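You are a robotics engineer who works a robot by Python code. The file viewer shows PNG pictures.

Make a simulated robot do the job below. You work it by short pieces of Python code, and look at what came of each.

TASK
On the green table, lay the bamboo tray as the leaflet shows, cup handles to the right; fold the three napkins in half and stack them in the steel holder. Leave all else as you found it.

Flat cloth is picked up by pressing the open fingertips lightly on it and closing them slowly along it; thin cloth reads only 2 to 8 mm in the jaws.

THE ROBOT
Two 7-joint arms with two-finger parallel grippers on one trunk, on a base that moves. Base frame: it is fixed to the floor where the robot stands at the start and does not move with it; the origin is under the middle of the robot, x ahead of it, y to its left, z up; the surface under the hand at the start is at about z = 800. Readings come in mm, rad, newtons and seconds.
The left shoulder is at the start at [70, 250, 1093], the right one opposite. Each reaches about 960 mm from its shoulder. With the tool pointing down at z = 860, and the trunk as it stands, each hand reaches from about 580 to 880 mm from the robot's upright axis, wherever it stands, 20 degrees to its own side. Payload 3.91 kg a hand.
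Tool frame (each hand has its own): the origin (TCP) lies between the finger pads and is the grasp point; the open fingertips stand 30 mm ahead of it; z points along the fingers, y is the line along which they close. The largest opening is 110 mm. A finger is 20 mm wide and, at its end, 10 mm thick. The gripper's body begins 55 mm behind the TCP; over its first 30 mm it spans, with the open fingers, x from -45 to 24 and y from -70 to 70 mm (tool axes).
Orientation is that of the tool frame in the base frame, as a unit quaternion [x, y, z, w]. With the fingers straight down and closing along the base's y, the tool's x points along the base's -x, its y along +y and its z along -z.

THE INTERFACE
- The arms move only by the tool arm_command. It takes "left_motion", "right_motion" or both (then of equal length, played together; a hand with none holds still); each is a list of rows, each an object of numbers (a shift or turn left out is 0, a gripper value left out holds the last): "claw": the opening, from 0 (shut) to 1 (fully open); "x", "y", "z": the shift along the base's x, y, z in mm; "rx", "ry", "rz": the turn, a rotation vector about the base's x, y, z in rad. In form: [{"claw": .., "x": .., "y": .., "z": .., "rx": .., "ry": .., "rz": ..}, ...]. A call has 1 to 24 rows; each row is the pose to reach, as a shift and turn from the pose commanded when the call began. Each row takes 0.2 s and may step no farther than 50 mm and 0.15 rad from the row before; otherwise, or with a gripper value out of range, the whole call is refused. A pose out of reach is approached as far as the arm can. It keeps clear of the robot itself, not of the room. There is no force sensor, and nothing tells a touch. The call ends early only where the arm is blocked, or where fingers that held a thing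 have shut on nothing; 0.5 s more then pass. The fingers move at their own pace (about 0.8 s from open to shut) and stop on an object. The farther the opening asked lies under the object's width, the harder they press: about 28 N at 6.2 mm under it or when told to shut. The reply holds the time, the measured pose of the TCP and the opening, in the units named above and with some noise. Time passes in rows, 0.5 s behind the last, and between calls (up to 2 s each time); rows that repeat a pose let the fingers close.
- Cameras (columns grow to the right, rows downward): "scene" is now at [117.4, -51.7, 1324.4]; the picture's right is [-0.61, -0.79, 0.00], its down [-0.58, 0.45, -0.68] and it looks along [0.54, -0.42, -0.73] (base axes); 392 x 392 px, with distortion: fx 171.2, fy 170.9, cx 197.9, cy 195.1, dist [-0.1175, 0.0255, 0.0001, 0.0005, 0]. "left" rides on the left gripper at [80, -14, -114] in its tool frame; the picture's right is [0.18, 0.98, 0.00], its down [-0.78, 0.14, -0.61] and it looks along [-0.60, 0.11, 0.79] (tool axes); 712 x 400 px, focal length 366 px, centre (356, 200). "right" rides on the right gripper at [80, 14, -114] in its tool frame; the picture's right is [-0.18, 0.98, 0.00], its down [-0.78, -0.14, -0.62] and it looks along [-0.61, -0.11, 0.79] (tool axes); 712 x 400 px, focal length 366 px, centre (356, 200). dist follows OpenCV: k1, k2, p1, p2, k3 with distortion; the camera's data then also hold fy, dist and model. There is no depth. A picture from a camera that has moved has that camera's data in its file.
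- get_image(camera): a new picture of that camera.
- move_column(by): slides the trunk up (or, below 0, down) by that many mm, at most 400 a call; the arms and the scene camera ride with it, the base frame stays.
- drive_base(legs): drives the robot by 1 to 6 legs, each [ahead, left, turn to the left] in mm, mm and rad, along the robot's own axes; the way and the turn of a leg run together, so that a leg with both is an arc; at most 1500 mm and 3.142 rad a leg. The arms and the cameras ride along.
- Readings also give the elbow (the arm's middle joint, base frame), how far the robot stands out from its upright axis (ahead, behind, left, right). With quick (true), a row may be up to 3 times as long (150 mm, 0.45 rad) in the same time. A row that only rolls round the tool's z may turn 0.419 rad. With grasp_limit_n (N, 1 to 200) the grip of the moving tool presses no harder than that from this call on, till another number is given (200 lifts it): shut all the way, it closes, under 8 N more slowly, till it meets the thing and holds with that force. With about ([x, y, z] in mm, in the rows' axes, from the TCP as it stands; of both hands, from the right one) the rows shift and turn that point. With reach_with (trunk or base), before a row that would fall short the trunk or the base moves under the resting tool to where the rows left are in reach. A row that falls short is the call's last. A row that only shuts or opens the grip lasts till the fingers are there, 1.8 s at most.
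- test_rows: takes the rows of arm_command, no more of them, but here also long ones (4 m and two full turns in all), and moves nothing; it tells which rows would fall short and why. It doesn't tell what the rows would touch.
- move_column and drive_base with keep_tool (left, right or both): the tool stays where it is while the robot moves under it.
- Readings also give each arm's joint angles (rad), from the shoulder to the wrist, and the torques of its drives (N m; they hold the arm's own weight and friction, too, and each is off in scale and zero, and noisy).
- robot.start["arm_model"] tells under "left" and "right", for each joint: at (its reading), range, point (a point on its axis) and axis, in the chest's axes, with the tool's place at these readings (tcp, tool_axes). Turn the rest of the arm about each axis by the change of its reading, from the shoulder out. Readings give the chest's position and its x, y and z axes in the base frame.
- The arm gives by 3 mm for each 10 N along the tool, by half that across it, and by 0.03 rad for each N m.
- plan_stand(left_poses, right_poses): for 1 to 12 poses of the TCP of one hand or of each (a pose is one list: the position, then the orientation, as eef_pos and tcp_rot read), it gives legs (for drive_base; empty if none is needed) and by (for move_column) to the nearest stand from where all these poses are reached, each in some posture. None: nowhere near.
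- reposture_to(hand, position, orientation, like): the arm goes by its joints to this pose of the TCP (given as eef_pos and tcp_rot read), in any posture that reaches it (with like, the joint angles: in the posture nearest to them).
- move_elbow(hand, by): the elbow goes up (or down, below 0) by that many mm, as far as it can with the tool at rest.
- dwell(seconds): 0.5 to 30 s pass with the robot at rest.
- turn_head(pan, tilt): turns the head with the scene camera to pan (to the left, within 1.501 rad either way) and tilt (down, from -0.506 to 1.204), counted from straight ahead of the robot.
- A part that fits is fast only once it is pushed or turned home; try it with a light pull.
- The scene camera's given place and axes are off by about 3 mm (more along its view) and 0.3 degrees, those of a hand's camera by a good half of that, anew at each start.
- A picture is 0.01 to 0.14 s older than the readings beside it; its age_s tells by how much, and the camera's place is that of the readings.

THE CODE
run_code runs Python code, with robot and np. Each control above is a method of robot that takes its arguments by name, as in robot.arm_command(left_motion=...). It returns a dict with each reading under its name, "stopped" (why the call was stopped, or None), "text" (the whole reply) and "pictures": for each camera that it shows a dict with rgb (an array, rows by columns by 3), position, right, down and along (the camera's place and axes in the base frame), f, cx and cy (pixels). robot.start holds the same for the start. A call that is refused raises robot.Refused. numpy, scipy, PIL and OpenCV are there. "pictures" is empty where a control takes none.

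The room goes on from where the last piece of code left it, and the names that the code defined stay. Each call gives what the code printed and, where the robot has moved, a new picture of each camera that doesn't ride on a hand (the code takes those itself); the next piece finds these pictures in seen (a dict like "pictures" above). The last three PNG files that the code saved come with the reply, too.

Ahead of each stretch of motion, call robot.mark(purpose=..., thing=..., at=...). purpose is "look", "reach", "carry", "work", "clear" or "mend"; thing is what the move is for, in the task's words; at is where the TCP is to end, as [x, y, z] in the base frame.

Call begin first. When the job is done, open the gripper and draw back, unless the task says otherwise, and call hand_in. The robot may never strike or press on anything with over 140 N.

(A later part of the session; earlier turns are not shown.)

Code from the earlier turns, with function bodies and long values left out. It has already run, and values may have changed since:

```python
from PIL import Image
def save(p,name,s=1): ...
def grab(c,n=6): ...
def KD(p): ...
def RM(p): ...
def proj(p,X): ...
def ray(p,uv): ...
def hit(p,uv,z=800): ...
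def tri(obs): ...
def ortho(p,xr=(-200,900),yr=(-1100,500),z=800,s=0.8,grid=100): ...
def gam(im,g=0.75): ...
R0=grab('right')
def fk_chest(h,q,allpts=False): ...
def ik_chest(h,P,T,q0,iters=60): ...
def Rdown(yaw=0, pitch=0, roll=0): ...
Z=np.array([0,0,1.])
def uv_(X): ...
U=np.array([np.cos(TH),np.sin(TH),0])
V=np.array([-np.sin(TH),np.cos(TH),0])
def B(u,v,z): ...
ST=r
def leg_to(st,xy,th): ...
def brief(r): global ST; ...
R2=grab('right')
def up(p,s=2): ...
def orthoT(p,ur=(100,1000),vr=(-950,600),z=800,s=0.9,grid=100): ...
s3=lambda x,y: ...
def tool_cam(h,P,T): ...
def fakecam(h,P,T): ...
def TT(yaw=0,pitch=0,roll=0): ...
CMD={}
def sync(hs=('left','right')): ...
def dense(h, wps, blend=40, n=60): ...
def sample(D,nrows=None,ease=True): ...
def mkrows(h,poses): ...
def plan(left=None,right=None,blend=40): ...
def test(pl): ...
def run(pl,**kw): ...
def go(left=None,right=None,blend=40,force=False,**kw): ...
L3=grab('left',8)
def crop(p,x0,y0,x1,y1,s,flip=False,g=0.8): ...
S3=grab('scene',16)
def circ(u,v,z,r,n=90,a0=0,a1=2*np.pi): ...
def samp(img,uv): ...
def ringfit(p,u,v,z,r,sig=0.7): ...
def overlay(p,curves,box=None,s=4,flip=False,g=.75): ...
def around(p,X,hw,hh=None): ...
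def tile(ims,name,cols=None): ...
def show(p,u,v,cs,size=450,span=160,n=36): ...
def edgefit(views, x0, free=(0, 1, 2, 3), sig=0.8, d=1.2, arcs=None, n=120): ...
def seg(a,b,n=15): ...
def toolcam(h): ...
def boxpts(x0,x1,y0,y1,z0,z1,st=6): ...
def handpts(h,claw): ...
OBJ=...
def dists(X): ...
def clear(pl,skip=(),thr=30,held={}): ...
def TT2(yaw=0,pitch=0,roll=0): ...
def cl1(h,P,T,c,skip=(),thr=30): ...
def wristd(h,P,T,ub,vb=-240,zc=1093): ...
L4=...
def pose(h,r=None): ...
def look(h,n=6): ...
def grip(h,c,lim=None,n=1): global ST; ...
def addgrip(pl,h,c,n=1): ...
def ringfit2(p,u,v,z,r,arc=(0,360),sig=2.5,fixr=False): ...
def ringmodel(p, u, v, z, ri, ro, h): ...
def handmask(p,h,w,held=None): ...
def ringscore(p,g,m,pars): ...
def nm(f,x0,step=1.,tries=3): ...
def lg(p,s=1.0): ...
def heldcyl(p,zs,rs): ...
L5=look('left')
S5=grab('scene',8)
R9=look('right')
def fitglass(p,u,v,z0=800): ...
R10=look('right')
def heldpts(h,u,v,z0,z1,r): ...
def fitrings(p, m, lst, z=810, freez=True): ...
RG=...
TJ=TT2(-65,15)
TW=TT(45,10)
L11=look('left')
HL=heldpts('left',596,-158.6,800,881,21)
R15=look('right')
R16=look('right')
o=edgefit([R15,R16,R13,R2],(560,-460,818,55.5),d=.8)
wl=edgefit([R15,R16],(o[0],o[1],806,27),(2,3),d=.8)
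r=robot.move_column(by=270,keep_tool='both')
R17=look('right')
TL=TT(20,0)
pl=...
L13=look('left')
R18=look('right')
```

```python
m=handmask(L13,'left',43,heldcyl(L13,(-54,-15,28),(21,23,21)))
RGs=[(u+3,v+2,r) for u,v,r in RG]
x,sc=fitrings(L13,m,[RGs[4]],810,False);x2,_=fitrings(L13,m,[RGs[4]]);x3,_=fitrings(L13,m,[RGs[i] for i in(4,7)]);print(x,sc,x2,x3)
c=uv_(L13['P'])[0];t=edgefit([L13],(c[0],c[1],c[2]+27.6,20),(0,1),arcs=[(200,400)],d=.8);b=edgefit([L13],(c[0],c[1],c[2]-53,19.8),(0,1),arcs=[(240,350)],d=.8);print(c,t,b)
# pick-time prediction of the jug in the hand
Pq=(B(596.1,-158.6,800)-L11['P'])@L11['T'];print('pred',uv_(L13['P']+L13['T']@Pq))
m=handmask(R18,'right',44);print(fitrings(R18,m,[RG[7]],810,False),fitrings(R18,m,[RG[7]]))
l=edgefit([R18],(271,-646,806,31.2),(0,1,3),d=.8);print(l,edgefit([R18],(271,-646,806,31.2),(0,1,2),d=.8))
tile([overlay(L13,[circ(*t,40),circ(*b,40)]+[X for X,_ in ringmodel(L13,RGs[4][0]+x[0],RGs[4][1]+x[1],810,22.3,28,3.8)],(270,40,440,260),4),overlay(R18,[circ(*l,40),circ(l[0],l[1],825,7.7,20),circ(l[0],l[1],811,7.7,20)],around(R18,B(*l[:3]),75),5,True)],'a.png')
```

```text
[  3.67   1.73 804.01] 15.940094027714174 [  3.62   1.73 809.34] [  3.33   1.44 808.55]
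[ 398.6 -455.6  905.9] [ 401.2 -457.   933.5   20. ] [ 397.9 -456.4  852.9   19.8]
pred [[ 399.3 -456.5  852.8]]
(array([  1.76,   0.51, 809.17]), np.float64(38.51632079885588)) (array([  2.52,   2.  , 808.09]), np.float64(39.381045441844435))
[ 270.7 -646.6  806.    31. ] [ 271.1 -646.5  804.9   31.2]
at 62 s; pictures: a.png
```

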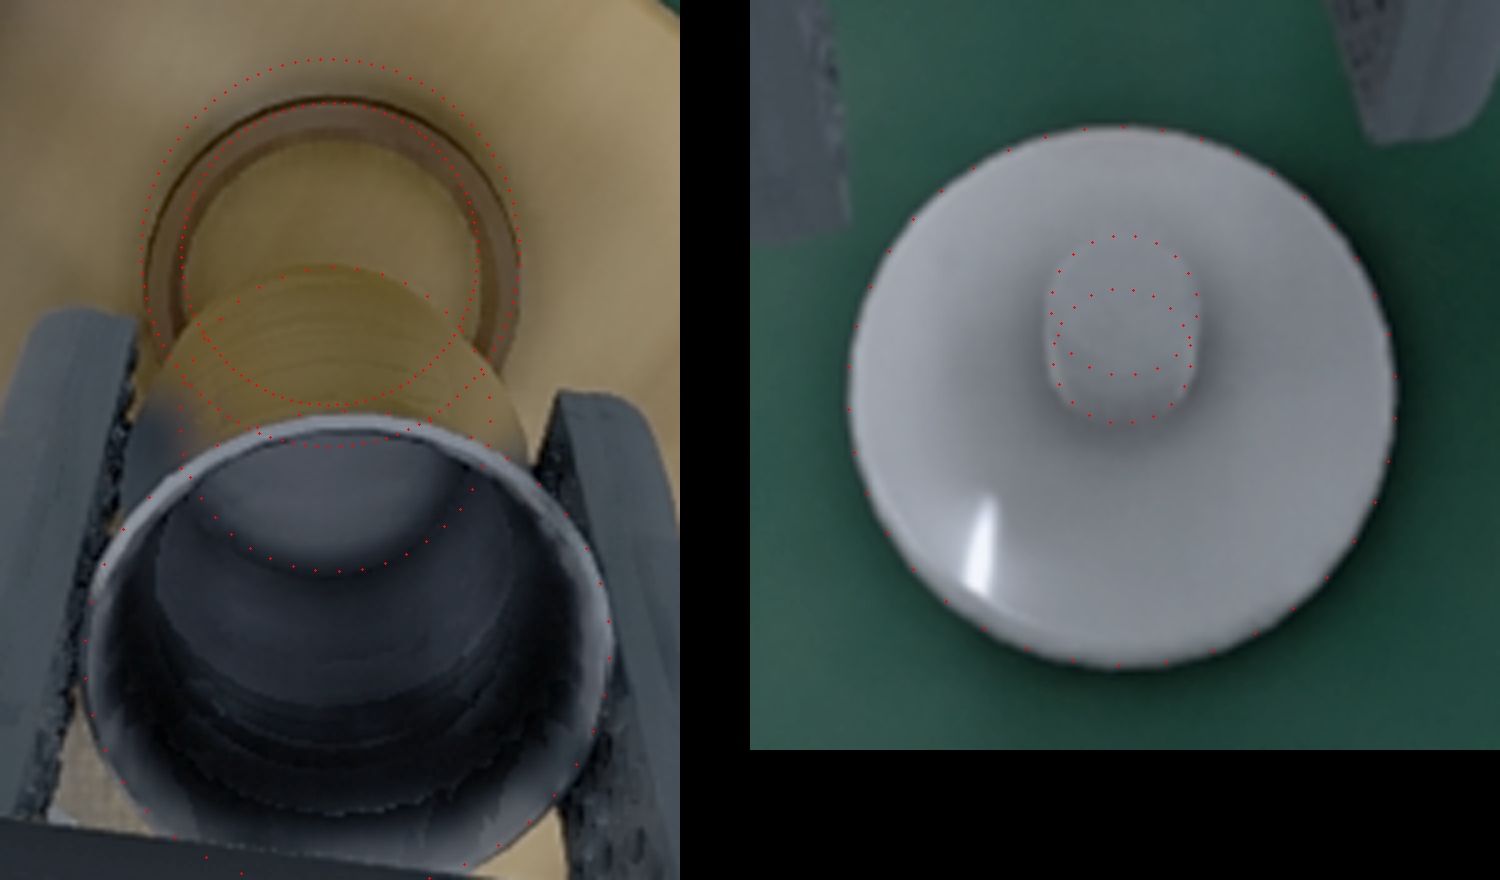

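```python
a=ringfit2(L13,403,-463.5,811.5,27.3,(205,385),sig=1.0);print(a)
a2=ringfit2(L13,403,-463.5,811.5,27.3,(205,385),sig=1.0,fixr=True);print(a2)
g=lg(L13);m=handmask(L13,'left',43,heldcyl(L13,(-54,-15,28),(21,23,21)))
x7,s7=fitrings(L13,m,[(RG[7][0]+5,RG[7][1]+8,35.7)],810,False);x7b,_=fitrings(L13,m,[(RG[7][0]+5,RG[7][1]+8,35.7)]);print(x7+[5,8,0],s7,x7b+[5,8,0])
Image.fromarray(overlay(L13,[X for X,_ in ringmodel(L13,a2[0],a2[1],810,22.6,27.5,3.8)]+[X for X,_ in ringmodel(L13,RG[7][0]+5+x7[0],RG[7][1]+8+x7[1],810,33.2,38.2,3.8)],(280,40,580,290),4)).save('a.png')
```

```text
[ 404.7 -465.9   25.2]
[ 402.4 -465.3]
[  5.05   6.82 810.53] 23.802630613237074 [  5.54   6.81 810.65]
at 62 s; pictures: a.png
```

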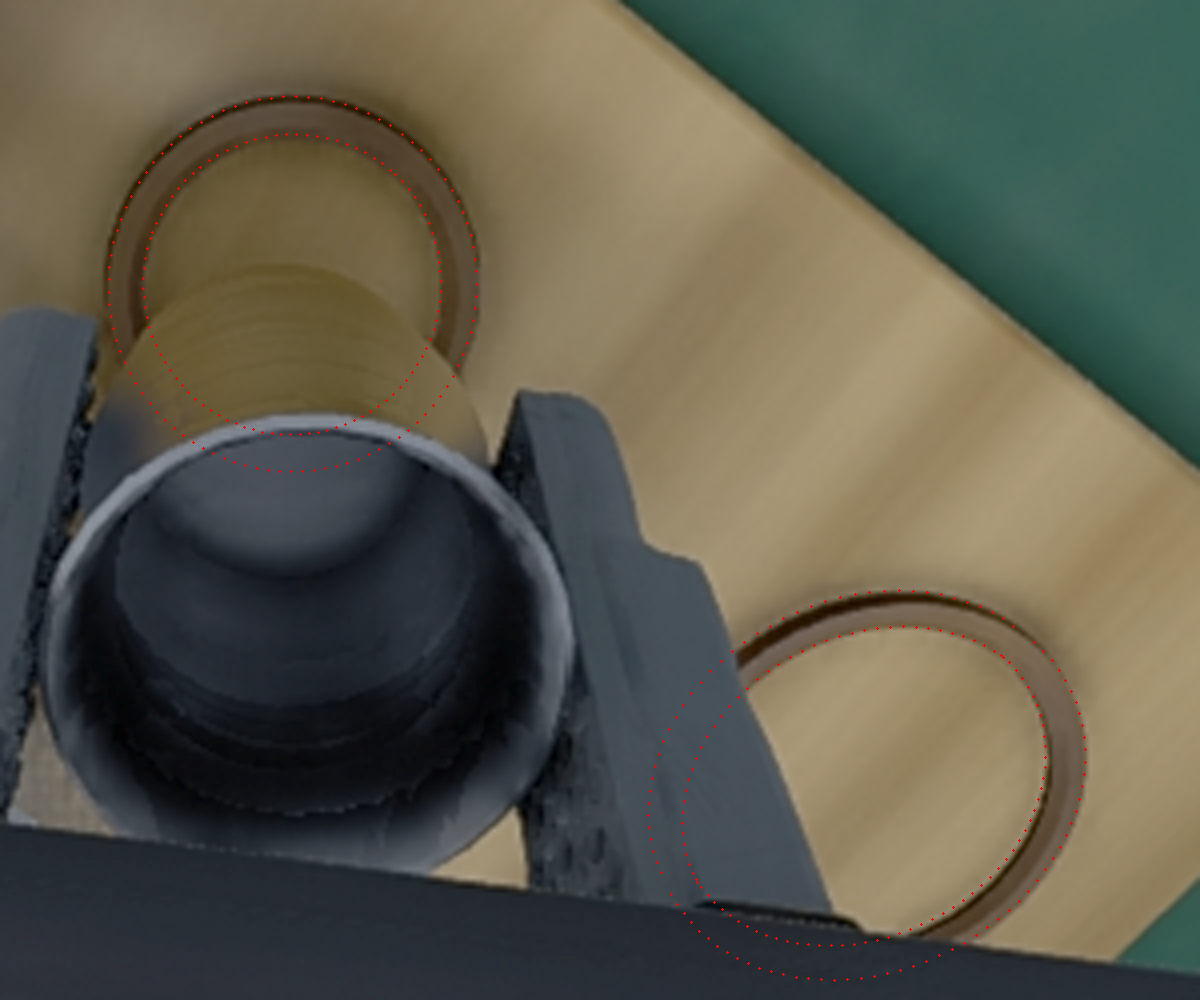

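```python
sync()
robot.mark(purpose='carry',thing='jug',at=B(402.6,-464.5,862).tolist())
pl=plan(left=[(B(402.6,-464.5,882),TJ,0,18),(B(402.6,-464.5,862),TJ,0,8)],right=[(B(270.9,-646.6,843),TL,.33,20)],blend=6)
run(pl)
L14=look('left');R19=look('right')
tile([overlay(L14,[],(270,40,440,260),4),overlay(R19,[],(270,20,440,240),4,True)],'a.png')
```

```text
t 63.0 stopped None base [-70.5, -227.5, -0.326] chest z 1361.5
  left uvz [ 402.6 -465.   862.9] w 43.4 q [0.852, -0.113, -1.667, 1.405, -2.403, 1.23, 0.492] elb [ 371.   -50.7 1100. ]
  right uvz [ 271.  -646.   842.7] w 36.5 q [1.009, 1.367, -2.098, 2.122, 0.71, -0.808, 0.801] elb [ 154.6 -874.5 1301.1]
  err left [ 0.  -0.5  0.9] 0.009 rows 5
  err right [ 0.1  0.6 -0.3] 0.009 rows 5
at 63 s; pictures: scene, a.png
```

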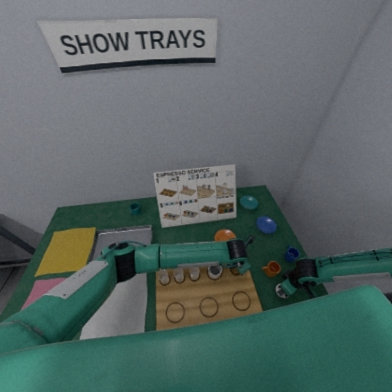

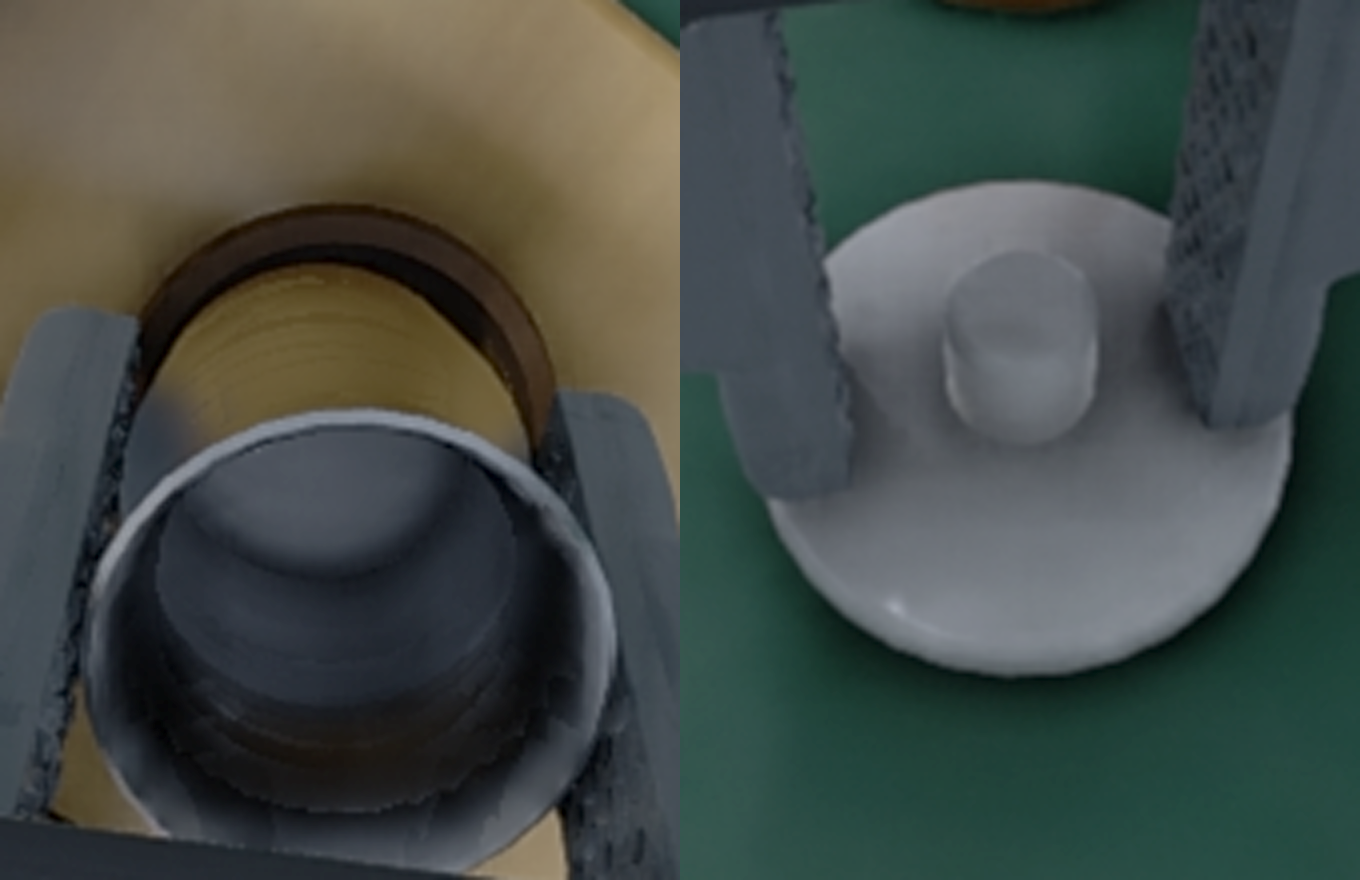

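```python
def az(c,X): d=uv_(X)[0][:2]-np.array(c[:2]);return round(float(np.degrees(np.arctan2(d[1],d[0]))),1),round(float(np.hypot(*d)),1)
for z in (828,838,848): print('teal',z,az((815,15),hit(L5,[578/2,418/2],z)),az((815.6,15.9),hit(L4,[396/2,298/2],z)))
for z in (835,845): print('orange',z,az((363.4,-631.4),hit(R2,[711-163/2,399-682/2],z)),'blue',az(edgefit([R2],(412,-755,855,25),(0,1,3),d=.8),hit(R2,[711-572/2,399-461/2],z)))
print(edgefit([R2],(412,-755,855,25),(0,1,3),d=.8))
Image.fromarray(crop(L3,0,255,90,335,10,True)).save('a.png')
def trows(h,poses):
    return robot.test_rows(**{h+'_motion':mkrows(h,[(P,T,.6) for P,T in poses])})['text']
def sweep(P0,P1,f,a0,a1,pitch,n=5): return [(P0+(P1-P0)*t,f(a0+(a1-a0)*t,pitch)) for t in np.linspace(0,1,n+1)[1:]]
PT=B(817,18,850);P6=B(267,-315,865)
for f,nmx,psi,pit,rot in [(TT2,'top',-45,25,165),(TT2,'top',-45,25,-195),(TT2,'top',-70,22,165),(TT2,'top',-35,25,-195),(TT2,'top',-35,25,165)]:
    ps=[(B(450,-300,980),TJ),(B(700,0,980),f(psi,pit)),(PT,f(psi,pit)),(PT+B(-60,0,110),f(psi,pit))]+sweep(PT+B(-60,0,110),P6+90*Z,f,psi,psi+rot,pit)+[(P6,f(psi+rot,pit))]
    print(nmx,psi,pit,rot,trows('left',ps))
```

```text
teal 828 (142.6, 44.8) (140.4, 43.1)
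teal 838 (144.8, 43.0) (144.8, 43.4)
teal 848 (147.1, 41.2) (149.2, 44.0)
orange 835 (73.0, 46.9) blue (-4.8, 44.7)
orange 845 (76.3, 39.3) blue (-7.3, 38.0)
[ 409.7 -754.9  855.    24.5]
top -45 25 165 left hand would fall short: row 8, 9 (row 8: joint 6, 7 at its end (1 is at the shoulder); short by 38.0 mm and 0.175 rad; another posture of the arm reaches the last pose; with reach_with the robot looks for a place from which the rows are in reach)
top -45 25 -195 every row is in reach
top -70 22 165 left hand would fall short: row 3, 9, 10 (row 3: the arm is stretched; short by 26.0 mm and 0.0 rad; another posture of the arm reaches the last pose; with reach_with the robot looks for a place from which the rows are in reach)
top -35 25 -195 every row is in reach
top -35 25 165 left hand would fall short: row 8, 9 (row 8: joint 6, 7 at its end (1 is at the shoulder); short by 60.0 mm and 0.279 rad; another posture of the arm reaches the last pose; with reach_with the robot looks for a place from which the rows are in reach)
at 63 s; pictures: scene, a.png
```

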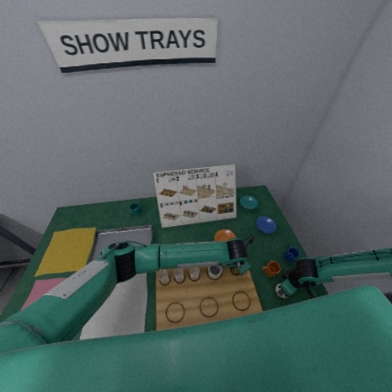

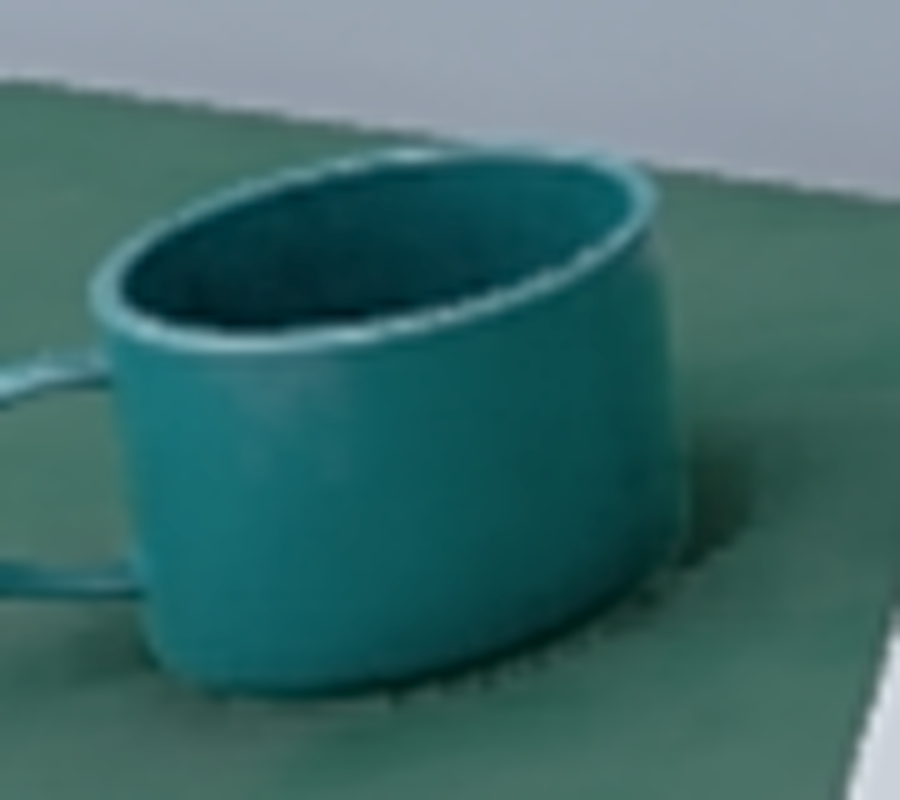

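```python
for f,nmx,psi,pit,rot in [(TT2,'top',-45,25,127),(TT2,'top',-55,25,127),(TT2,'top',-45,20,127),(TT2,'top',-20,20,127),(TT2,'top',-30,15,127)]:
    ps=[(B(450,-300,980),TJ),(B(700,0,980),f(psi,pit)),(PT-80*f(psi,pit)[:,2],f(psi,pit)),(PT,f(psi,pit)),(PT+B(-60,0,110),f(psi,pit))]+sweep(PT+B(-60,0,110),P6+90*Z,f,psi,psi+rot,pit)+[(P6,f(psi+rot,pit))]
    print(nmx,psi,pit,rot,trows('left',ps))
```

```text
top -45 25 127 left hand would fall short: row 10, 11 (row 10: joint 6, 7 at its end (1 is at the shoulder); short by 85.0 mm and 0.314 rad; another posture of the arm reaches the last pose; with reach_with the robot looks for a place from which the rows are in reach)
top -55 25 127 left hand would fall short: row 4, 10, 11 (row 4: the arm is stretched; short by 9.0 mm and 0.0 rad; another posture of the arm reaches the last pose; with reach_with the robot looks for a place from which the rows are in reach)
top -45 20 127 left hand would fall short: row 10, 11 (row 10: joint 6, 7 at its end (1 is at the shoulder); short by 71.0 mm and 0.262 rad; another posture of the arm reaches the last pose; with reach_with the robot looks for a place from which the rows are in reach)
top -20 20 127 left hand would fall short: row 9, 10, 11 (row 9: joint 6, 7 at its end (1 is at the shoulder); short by 18.0 mm and 0.07 rad; another posture of the arm reaches the last pose; with reach_with the robot looks for a place from which the rows are in reach)
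top -30 15 127 left hand would fall short: row 10, 11 (row 10: joint 6, 7 at its end (1 is at the shoulder); short by 97.0 mm and 0.367 rad; another posture of the arm reaches the last pose; with reach_with the robot looks for a place from which the rows are in reach)
at 63 s; pictures: scene
```

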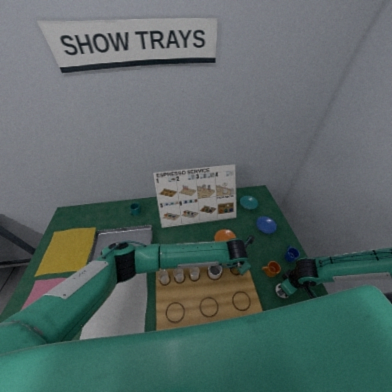

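```python
for psi,pit in [(0,22),(5,22),(-8,22),(0,15)]:
    f=TT;rot=127
    ps=[(B(450,-300,980),TT2(-90,0)),(B(600,-100,980),TT(45,10)),(B(700,0,980),f(psi,pit)),(PT-80*f(psi,pit)[:,2],f(psi,pit)),(PT,f(psi,pit)),(PT+B(-60,0,110),f(psi,pit))]+sweep(PT+B(-60,0,110),P6+90*Z,f,psi,psi+rot,pit)+[(P6,f(psi+rot,pit))]
    print(psi,pit,trows('left',ps))
```

```text
0 22 every row is in reach
5 22 every row is in reach
-8 22 every row is in reach
0 15 every row is in reach
at 63 s; pictures: scene
```

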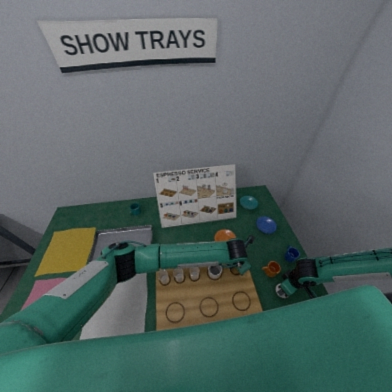

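```python
robot.mark(purpose='reach',thing='lid',at=CMD['right'][0].tolist())
r=run({'left':[(CMD['left'][0]+.5*Z,TJ,.6)],'right':[(CMD['right'][0],TL,0.)]},grasp_limit_n=12)
R20=look('right')
assert 11<r['right_gripper_width']<18
OBJ.pop('lid');OBJ['jug']=[400,-468,810,891,22]
HR=heldpts('right',271,-646.6,800,812,31)
sync()
TC=TT(-5,18);PT=B(817,18,850)
pl=plan(left=[(B(398,-452,955),TJ,.6),(B(470,-250,985),TT2(-95,5),.6),(B(640,-20,975),TT(40,10),.66),(PT-90*TC[:,2],TC,.68)],
        right=[(B(272,-640,900),TL,0,20),(B(300,-560,945),TT(25,0),0,20),(B(345,-410,945),TT(30,0),0,30),(B(398,-371,932),TT(30,0),0,20)],blend=40)
clear(pl,held=dict(right=HR),thr=25);t=test(pl);print(t);assert 'every row' in t
```

```text
t 64.5 stopped None base [-70.5, -227.4, -0.326] chest z 1361.4
  left uvz [ 402.8 -463.9  862.7] w 66.2 q [0.852, -0.113, -1.667, 1.405, -2.402, 1.23, 0.49] elb [ 371.   -50.7 1100. ]
  right uvz [ 271.1 -646.3  843.9] w 15.1 q [1.007, 1.368, -2.094, 2.124, 0.707, -0.815, 0.808] elb [ 153.6 -874.9 1302.1]
  err left [0.2 0.6 0.2] 0.009 rows 1
  err right [0.2 0.3 0.9] 0.007 rows 1
left 20 rows; {'fing-jug': (6, 1)}
right 20 rows; {'fing-table': (18, 0), 'held-jug': (19, 13), 'held-table': (4, 0)}
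hands apart 82
every row is in reach
at 65 s; pictures: scene
```

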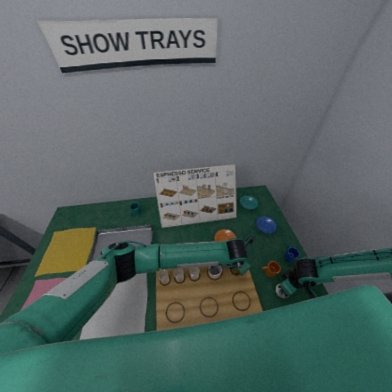

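```python
robot.mark(purpose='carry',thing='lid',at=B(398,-371,932).tolist())
run(pl)
R21=look('right');L15=look('left')
c=uv_(R21['P'])[0]
ld=edgefit([R21],(c[0],c[1],c[2]-38,31.1),(0,1),d=.8);bw=edgefit([R21],(398,-371,860.5,29.3),(0,1),arcs=[(140,280)],d=.8);print(c,ld,bw,edgefit([R17],(398,-371,860.5,29.3),(0,1,2),d=.8))
m=handmask(R21,'right',15,[np.vstack([circ(*ld),circ(398,-371,815,30),circ(398,-371,861,30)])]);print([fitrings(R21,m,[RG[i]],810,False) for i in (2,3,4)])
tile([overlay(R21,[circ(*ld,40),circ(*bw,40)],None,2,True),overlay(L15,[circ(815,15,857,25,40)],None,2,True)],'a.png',1)
```

```text
t 69.6 stopped None base [-70.5, -227.5, -0.326] chest z 1360.8
  left uvz [788.8  19.8 935. ] w 75.2 q [1.274, 0.49, -1.696, 0.998, -1.826, 0.929, -2.613] elb [ 420.1  184.4 1253. ]
  right uvz [ 398.6 -369.9  931.5] w 15.1 q [1.182, 0.681, -1.862, 2.115, 1.009, -1.3, 1.04] elb [ 373.2 -722.5 1233. ]
  err left [-0.5 -0.6 -0.6] 0.007 rows 20
  err right [ 0.6  1.1 -0.5] 0.004 rows 20
[ 398.6 -369.9  931.5] [ 398.6 -369.9  893.5   31.1] [ 401.4 -370.2  860.5   29.3] [ 398.  -371.6  860.4   29.3]
[(array([  0.31,  -0.76, 810.68]), np.float64(41.36075434341589)), (array([ -0.67,  -0.08, 810.67]), np.float64(17.73967909446764)), (array([ -0.77,   1.41, 810.02]), np.float64(16.34098621419378))]
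at 70 s; pictures: scene, a.png
```

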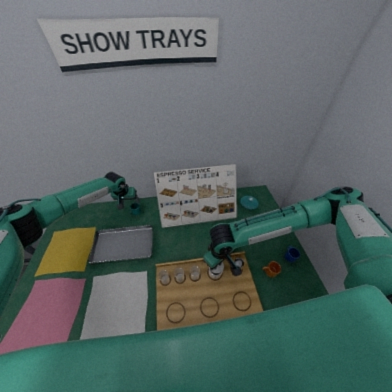

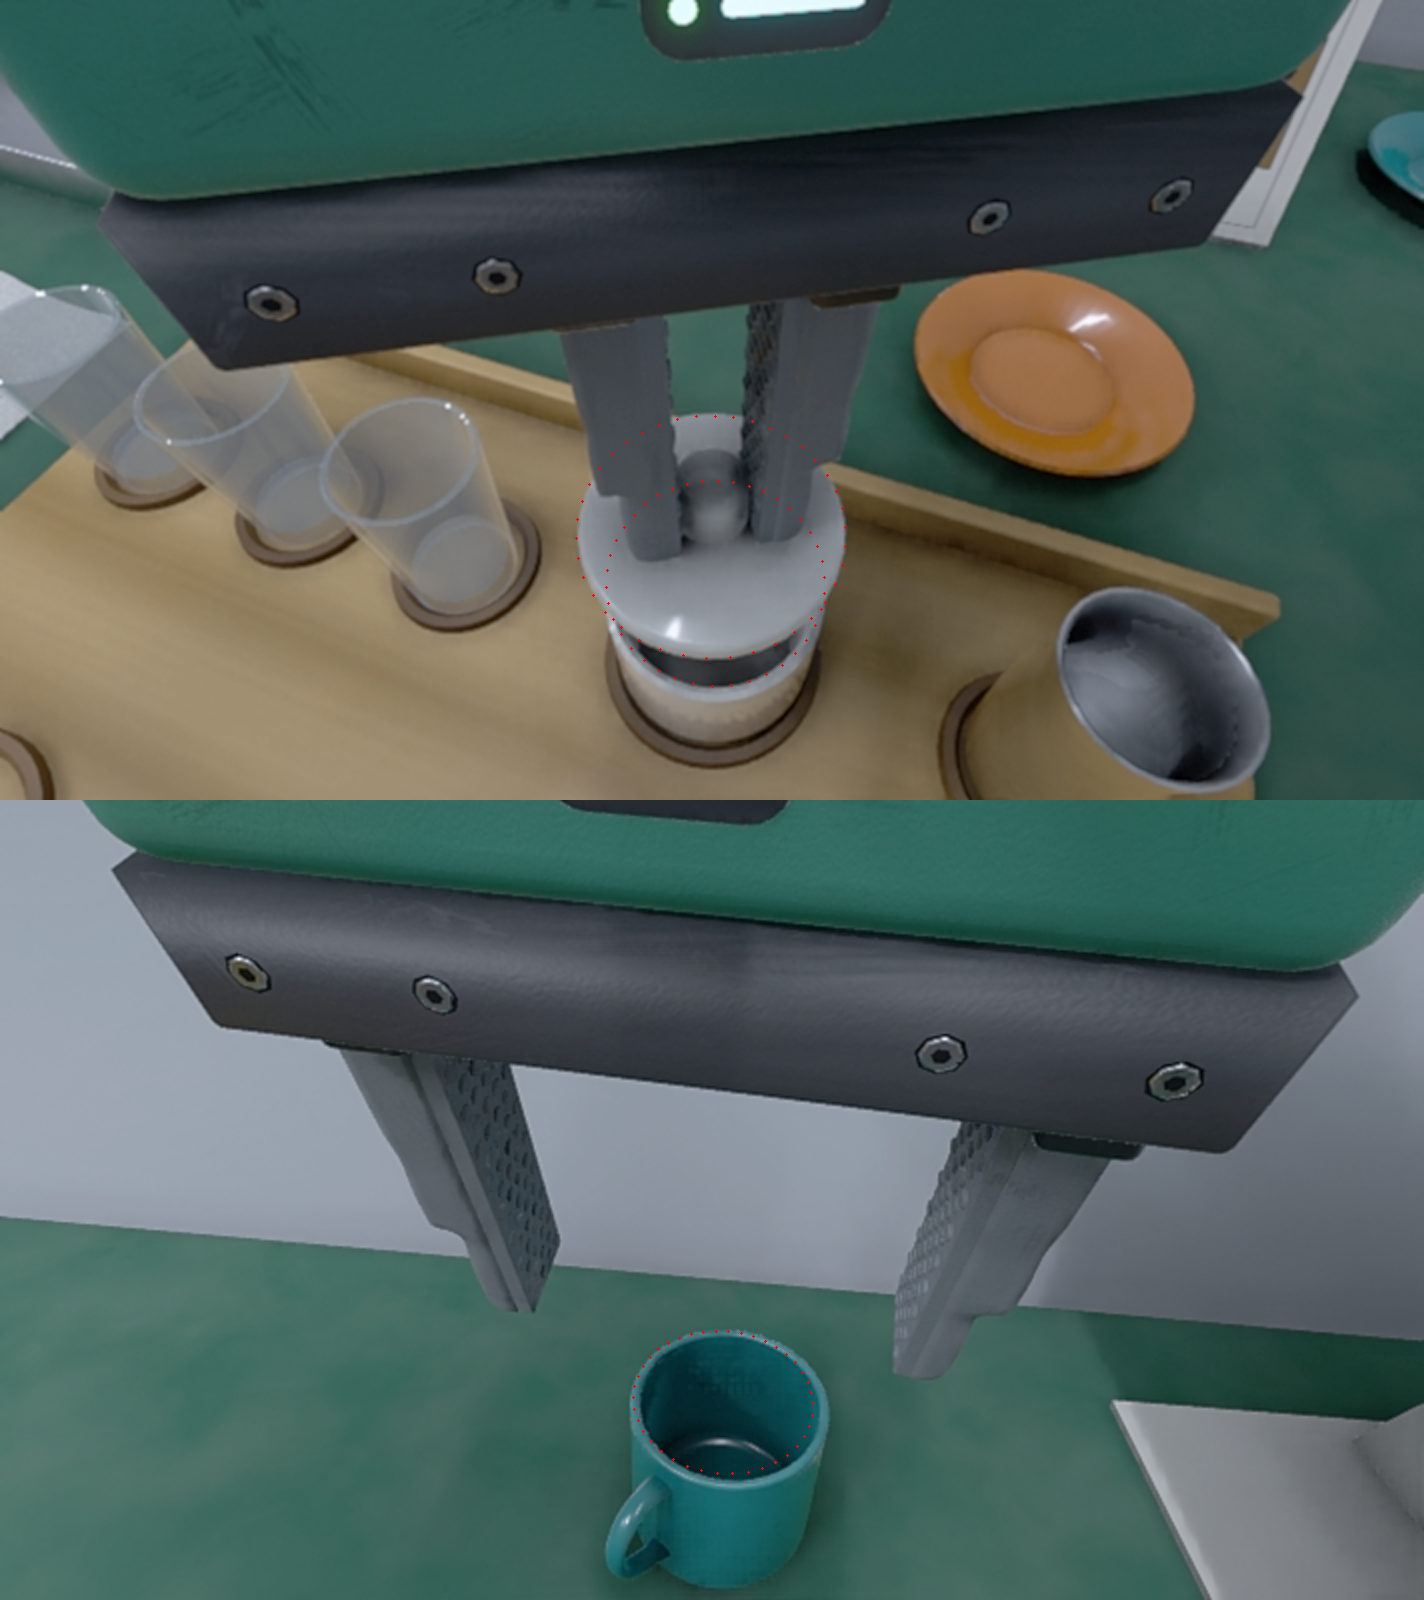

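```python
print(edgefit([R21],(398,-371.5,860.4,26.3),(0,1),arcs=[(160,260)],d=.8))
sync(['right'])
go(right=[(B(398,-371.6,915),TT(30,0),0,10),(B(398,-371.6,899),TT(30,0),0,7)],blend=4)
print(ST['right_joint torques'])
R22=look('right')
Image.fromarray(overlay(R22,[],(240,0,470,240),4,True)).save('a.png')
```

```text
[ 398.3 -370.9  860.4   26.3]
t 71.8 stopped None base [-70.5, -227.5, -0.326] chest z 1360.8
  left uvz [788.8  20.1 935. ] w 75.2 q [1.274, 0.49, -1.696, 0.998, -1.824, 0.929, -2.613] elb [ 420.1  184.4 1253. ]
  right uvz [ 397.3 -373.1  898.7] w 15.1 q [1.127, 0.677, -1.88, 2.061, 0.953, -1.25, 1.023] elb [ 366.6 -721.6 1217.1]
  err right [-0.7 -1.5 -0.3] 0.006 rows 5
[15.21, 2.22, 9.14, 6.82, -0.18, 0.3, -0.17]
at 72 s; pictures: scene, a.png
```

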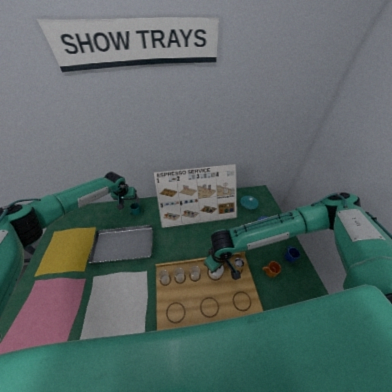

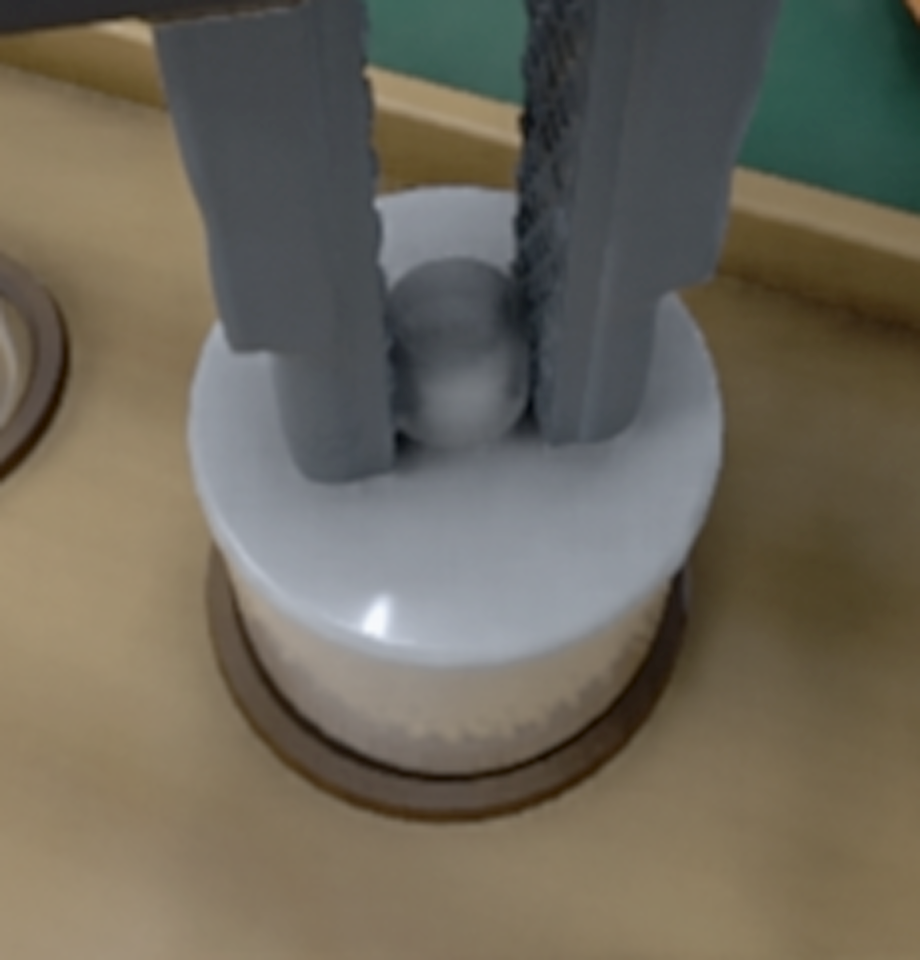

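```python
c=uv_(R22['P'])[0];print(c,edgefit([R22],(c[0],c[1],c[2]-38,31.1),(0,1),d=.8))
P=CMD['right'][0]+B(.4,1.0,-2.5)
run({'right':[(P,CMD['right'][1],0)]})
print(ST['right_joint torques'])
R23=look('right');c=uv_(R23['P'])[0];print(c,edgefit([R23],(c[0],c[1],c[2]-38,31.1),(0,1),d=.8))
Image.fromarray(overlay(R23,[],(240,0,470,240),4,True)).save('a.png')
```

```text
[ 397.3 -373.1  898.7] [ 398.2 -372.3  860.7   31.1]
t 72.2 stopped None base [-70.5, -227.5, -0.326] chest z 1360.9
  left uvz [788.7  20.  935.3] w 75.2 q [1.274, 0.489, -1.696, 0.997, -1.824, 0.929, -2.615] elb [ 420.1  184.4 1253. ]
  right uvz [ 397.5 -372.8  898. ] w 15.1 q [1.126, 0.675, -1.88, 2.058, 0.953, -1.25, 1.021] elb [ 366.8 -721.4 1215.9]
  err right [-0.9 -2.2  1.5] 0.005 rows 1
[13.0, 0.67, 8.15, 5.44, -0.18, 0.52, -0.05]
[ 397.5 -372.8  898. ] [ 398.1 -372.3  860.    31.1]
at 72 s; pictures: scene, a.png
```

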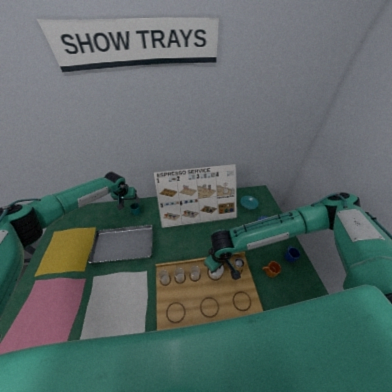

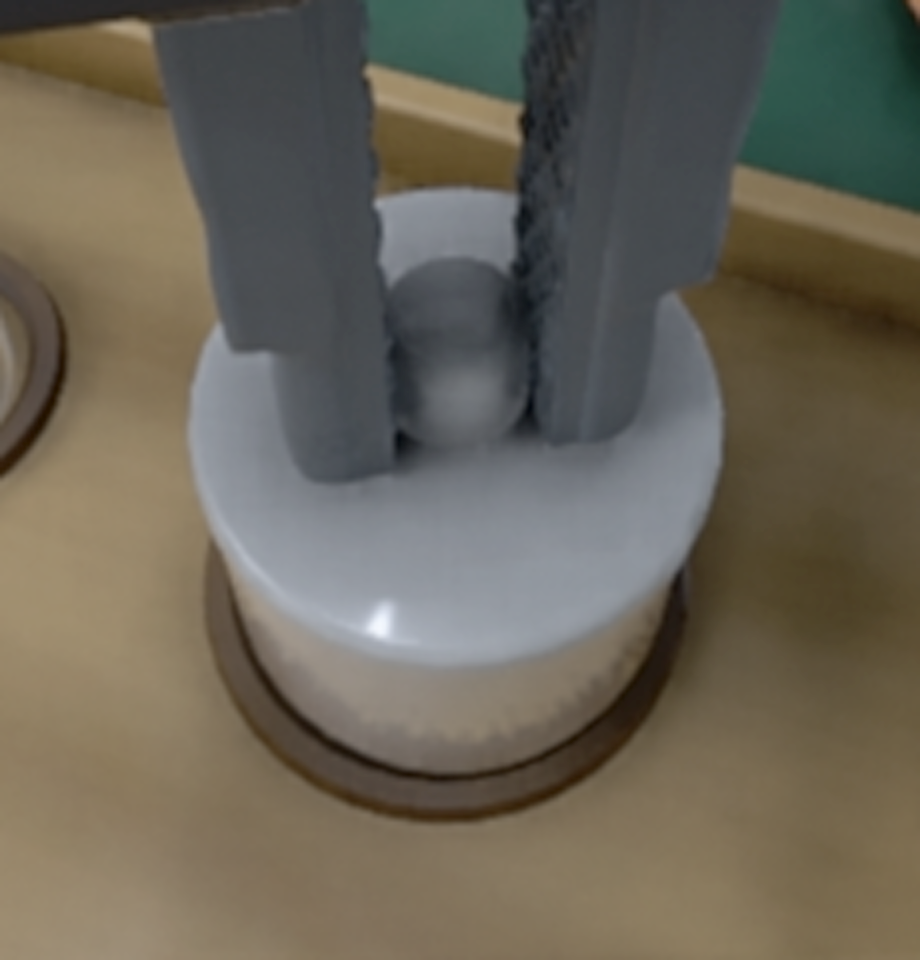

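```python
robot.mark(purpose='clear',thing='lid',at=B(398,-373,935).tolist())
run({'right':[(CMD['right'][0]+B(-.5,-1.5,1.5),CMD['right'][1],.35)]})
sync(['right'])
OBJ['bowl']=[398,-371.5,810,881,31.5]
def hd(a): a=np.radians(a);return np.cos(a)*U+np.sin(a)*V
HO=50;TO=TT(HO,0);CO=B(556,-462,0)
pl=plan(right=[(B(399,-374,945),TT(30,0),.4,35),(B(490,-455,945),TT(42,0),.85),(CO-30*hd(HO)+885*Z,TO,1)],blend=40)
clear(pl,thr=25);t=test(pl);print(t);assert 'every row' in t
robot.mark(purpose='reach',thing='orange saucer',at=(CO-30*hd(HO)+885*Z).tolist())
run(pl)
R24=look('right')
o=edgefit([R24],(556,-462,817,55.6),(0,1,3),d=.8);print(o,edgefit([R24,R21,R17],(556,-462,817,55.6),d=.8))
Image.fromarray(overlay(R24,[circ(*o,60)],None,2,True)).save('a.png')
```

```text
t 73.0 stopped None base [-70.5, -227.5, -0.326] chest z 1360.8
  left uvz [789.2  20.3 935.4] w 75.2 q [1.274, 0.489, -1.696, 0.997, -1.824, 0.929, -2.615] elb [ 420.1  184.4 1253. ]
  right uvz [ 397.  -373.6  897.5] w 38.2 q [1.124, 0.677, -1.881, 2.058, 0.951, -1.248, 1.021] elb [ 365.7 -721.8 1216. ]
  err right [-0.9 -1.5 -0.5] 0.006 rows 1
right 7 rows; {'fing-bowl': (-5, 0)}
hands apart 376
every row is in reach
t 75.0 stopped None base [-70.5, -227.5, -0.326] chest z 1360.9
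  left uvz [789.1  20.1 935.6] w 75.2 q [1.274, 0.49, -1.696, 0.998, -1.824, 0.929, -2.615] elb [ 420.1  184.4 1253. ]
  right uvz [ 536.7 -486.2  885.2] w 110.0 q [1.237, 0.787, -1.88, 1.703, 1.227, -1.075, 0.169] elb [ 354.2 -756.3 1259. ]
  err right [-0.  -1.2  0.2] 0.005 rows 7
[ 557.  -462.3  817.    55.5] [ 557.1 -462.2  815.8   55.9]
at 75 s; pictures: scene, a.png
```

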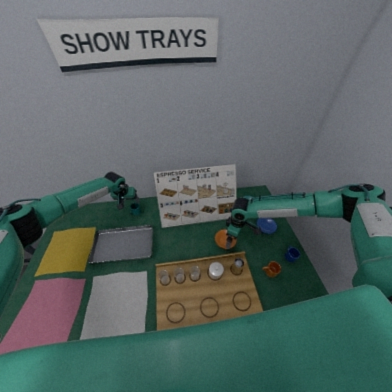

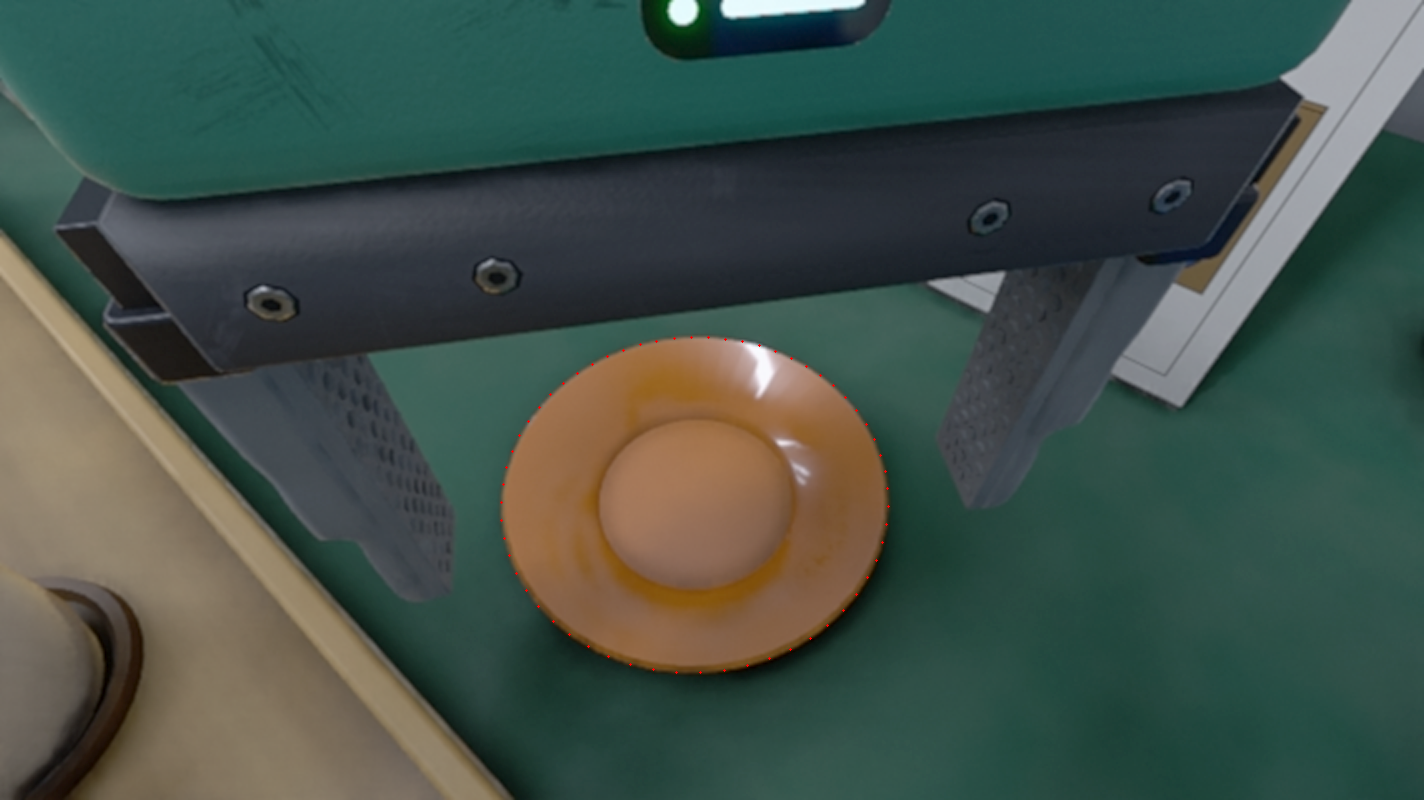

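```python
sync(['right']);CO=B(557,-462.2,0)
robot.mark(purpose='reach',thing='orange saucer',at=(CO-12*hd(HO)+836*Z).tolist())
go(right=[(CO-31*hd(HO)+836*Z,TO,1,22),(CO-12*hd(HO)+836*Z,TO,1,8)],blend=6)
R25=look('right')
o2=edgefit([R25],(557,-462,816.5,55.6),(0,1),arcs=[(HO+110,HO+250)],d=.8);print(o2,(B(*o2[:3])-R25['P'])@R25['T'])
Image.fromarray(overlay(R25,[circ(*o2,60)],(150,0,570,260),3,True)).save('a.png')
```

```text
t 76.5 stopped None base [-70.5, -227.5, -0.326] chest z 1360.5
  left uvz [789.4  20.1 935.3] w 75.2 q [1.274, 0.49, -1.696, 0.998, -1.824, 0.93, -2.615] elb [ 420.1  184.4 1253. ]
  right uvz [ 549.9 -470.8  835.7] w 110.0 q [1.173, 0.689, -1.897, 1.564, 1.203, -1.012, 0.164] elb [ 369.2 -725.8 1230.9]
  err right [ 0.6  0.6 -0.3] 0.009 rows 6
[ 557.2 -461.7  816.5   55.6] [-11.74   0.31  19.15]
at 77 s; pictures: scene, a.png
```

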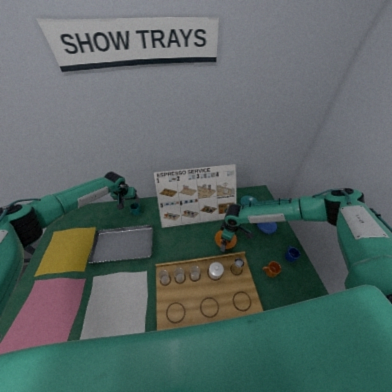

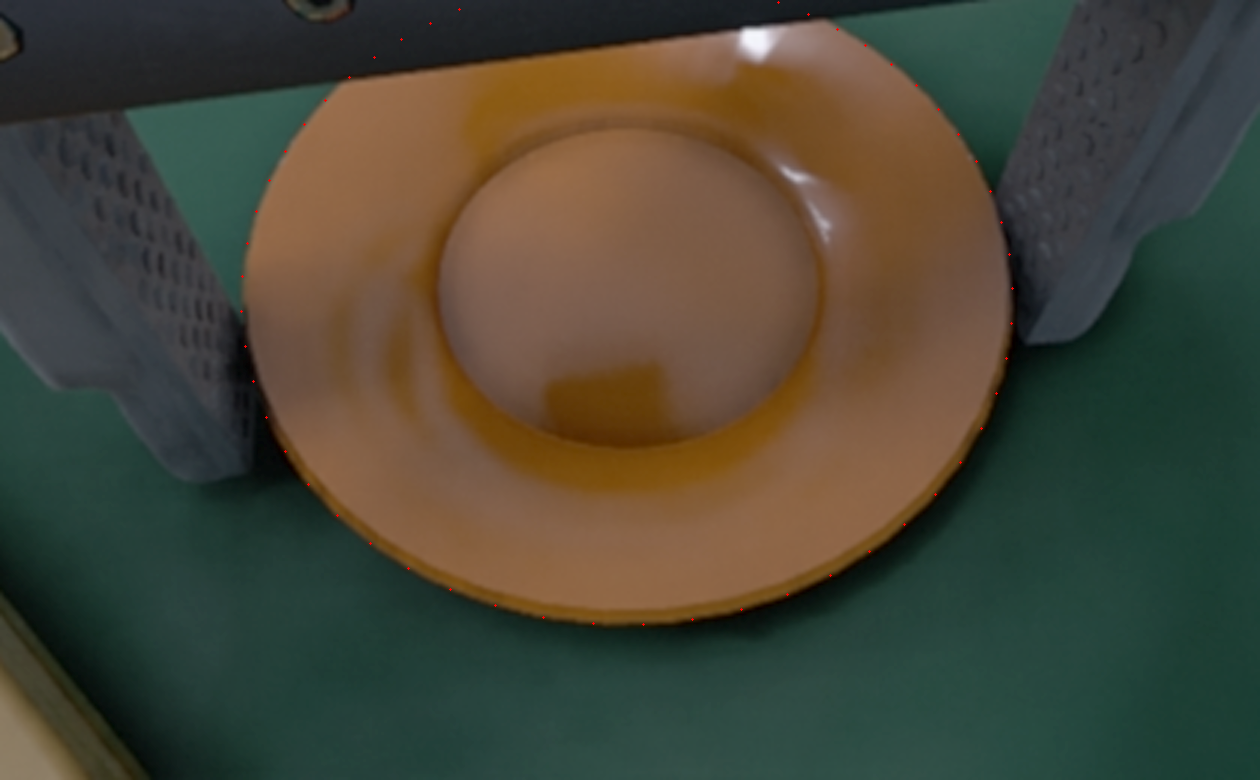

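```python
sync(['right'])
Pn=B(o2[0],o2[1],836)-1*hd(HO)
pl=addgrip(plan(right=[(Pn,TO,1,8)]),'right',0)
run(pl,grasp_limit_n=24)
R26=look('right')
o3=edgefit([R26],(557,-462,816.5,55.6),(0,1),arcs=[(HO+110,HO+250)],d=.8);print(o3,(B(*o3[:3])-R26['P'])@R26['T'])
Image.fromarray(overlay(R26,[circ(*o3,60)],(150,0,570,260),3,True)).save('a.png')
```

```text
t 78.0 stopped None base [-70.5, -227.5, -0.326] chest z 1360.5
  left uvz [789.3  20.1 935.4] w 75.2 q [1.274, 0.49, -1.696, 0.998, -1.824, 0.93, -2.615] elb [ 419.7  185.1 1253. ]
  right uvz [ 556.  -462.8  835.8] w 107.5 q [1.171, 0.67, -1.887, 1.543, 1.218, -1.012, 0.154] elb [ 373.7 -720.  1229. ]
  err right [-0.5 -0.3 -0.2] 0.005 rows 4
[ 556.9 -461.4  816.5   55.6] [-1.52  0.18 19.31]
at 78 s; pictures: scene, a.png
```

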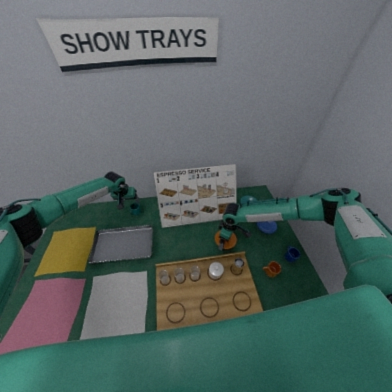

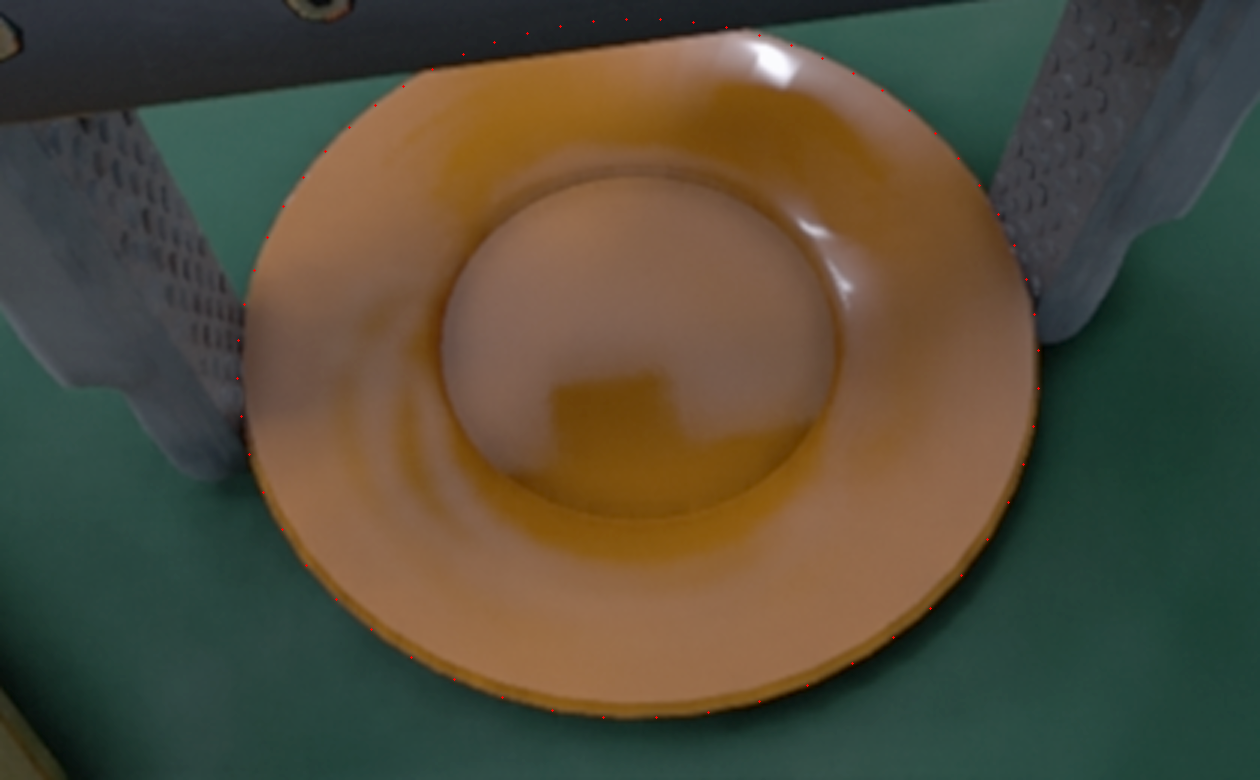

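```python
RG=RG[:5]+[(u+1.2,v-.6,r) for u,v,r in RG[5:]]
OBJ.pop('sO');HR=np.vstack([heldpts('right',557,-461.5,816,819,56),heldpts('right',557,-461.5,799,802,32)])
offS=(B(*o3[:3])-R26['P'])@R26['T']
sync(['right'])
TP=TT(5,0);Ph=B(RG[5][0]-1.5,RG[5][1],880)
print(proj(fakecam('right',Ph,TP),[B(u,v,811) for u,v,r in RG]).round())
pl=plan(right=[(B(552,-460,965),TO,0,30),(B(275,-220,965),TT(12,0),0,40),(Ph,TP,0,30)],blend=45)
clear(pl,held=dict(right=HR),thr=30);t=test(pl);print(t);assert 'every row' in t
robot.mark(purpose='carry',thing='orange saucer',at=Ph.tolist())
run(pl)
R27=look('right');Image.fromarray(up(R27)).save('r.png')
```

```text
[[ 422.  275.]
 [ 335.  279.]
 [ 251.  284.]
 [ 138.  291.]
 [  16.  299.]
 [ 358.  111.]
 [ 114.  133.]
 [-113.  153.]]
right 17 rows; {'fing-table': (13, 0), 'held-table': (6, 0), 'held-tray': (21, 0), 'held-trayback': (19, 0)}
hands apart 341
every row is in reach
t 82.3 stopped None base [-70.5, -227.5, -0.326] chest z 1360.8
  left uvz [789.2  21.  935. ] w 75.2 q [1.274, 0.489, -1.696, 0.995, -1.824, 0.929, -2.616] elb [ 420.1  184.4 1251.9]
  right uvz [ 262.  -183.8  880. ] w 107.5 q [0.916, 0.157, -1.897, 1.981, 0.806, -1.492, 1.885] elb [ 387.1 -529.6 1113. ]
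  err right [-0.2  1.3  0. ] 0.005 rows 17
at 82 s; pictures: scene, r.png
```

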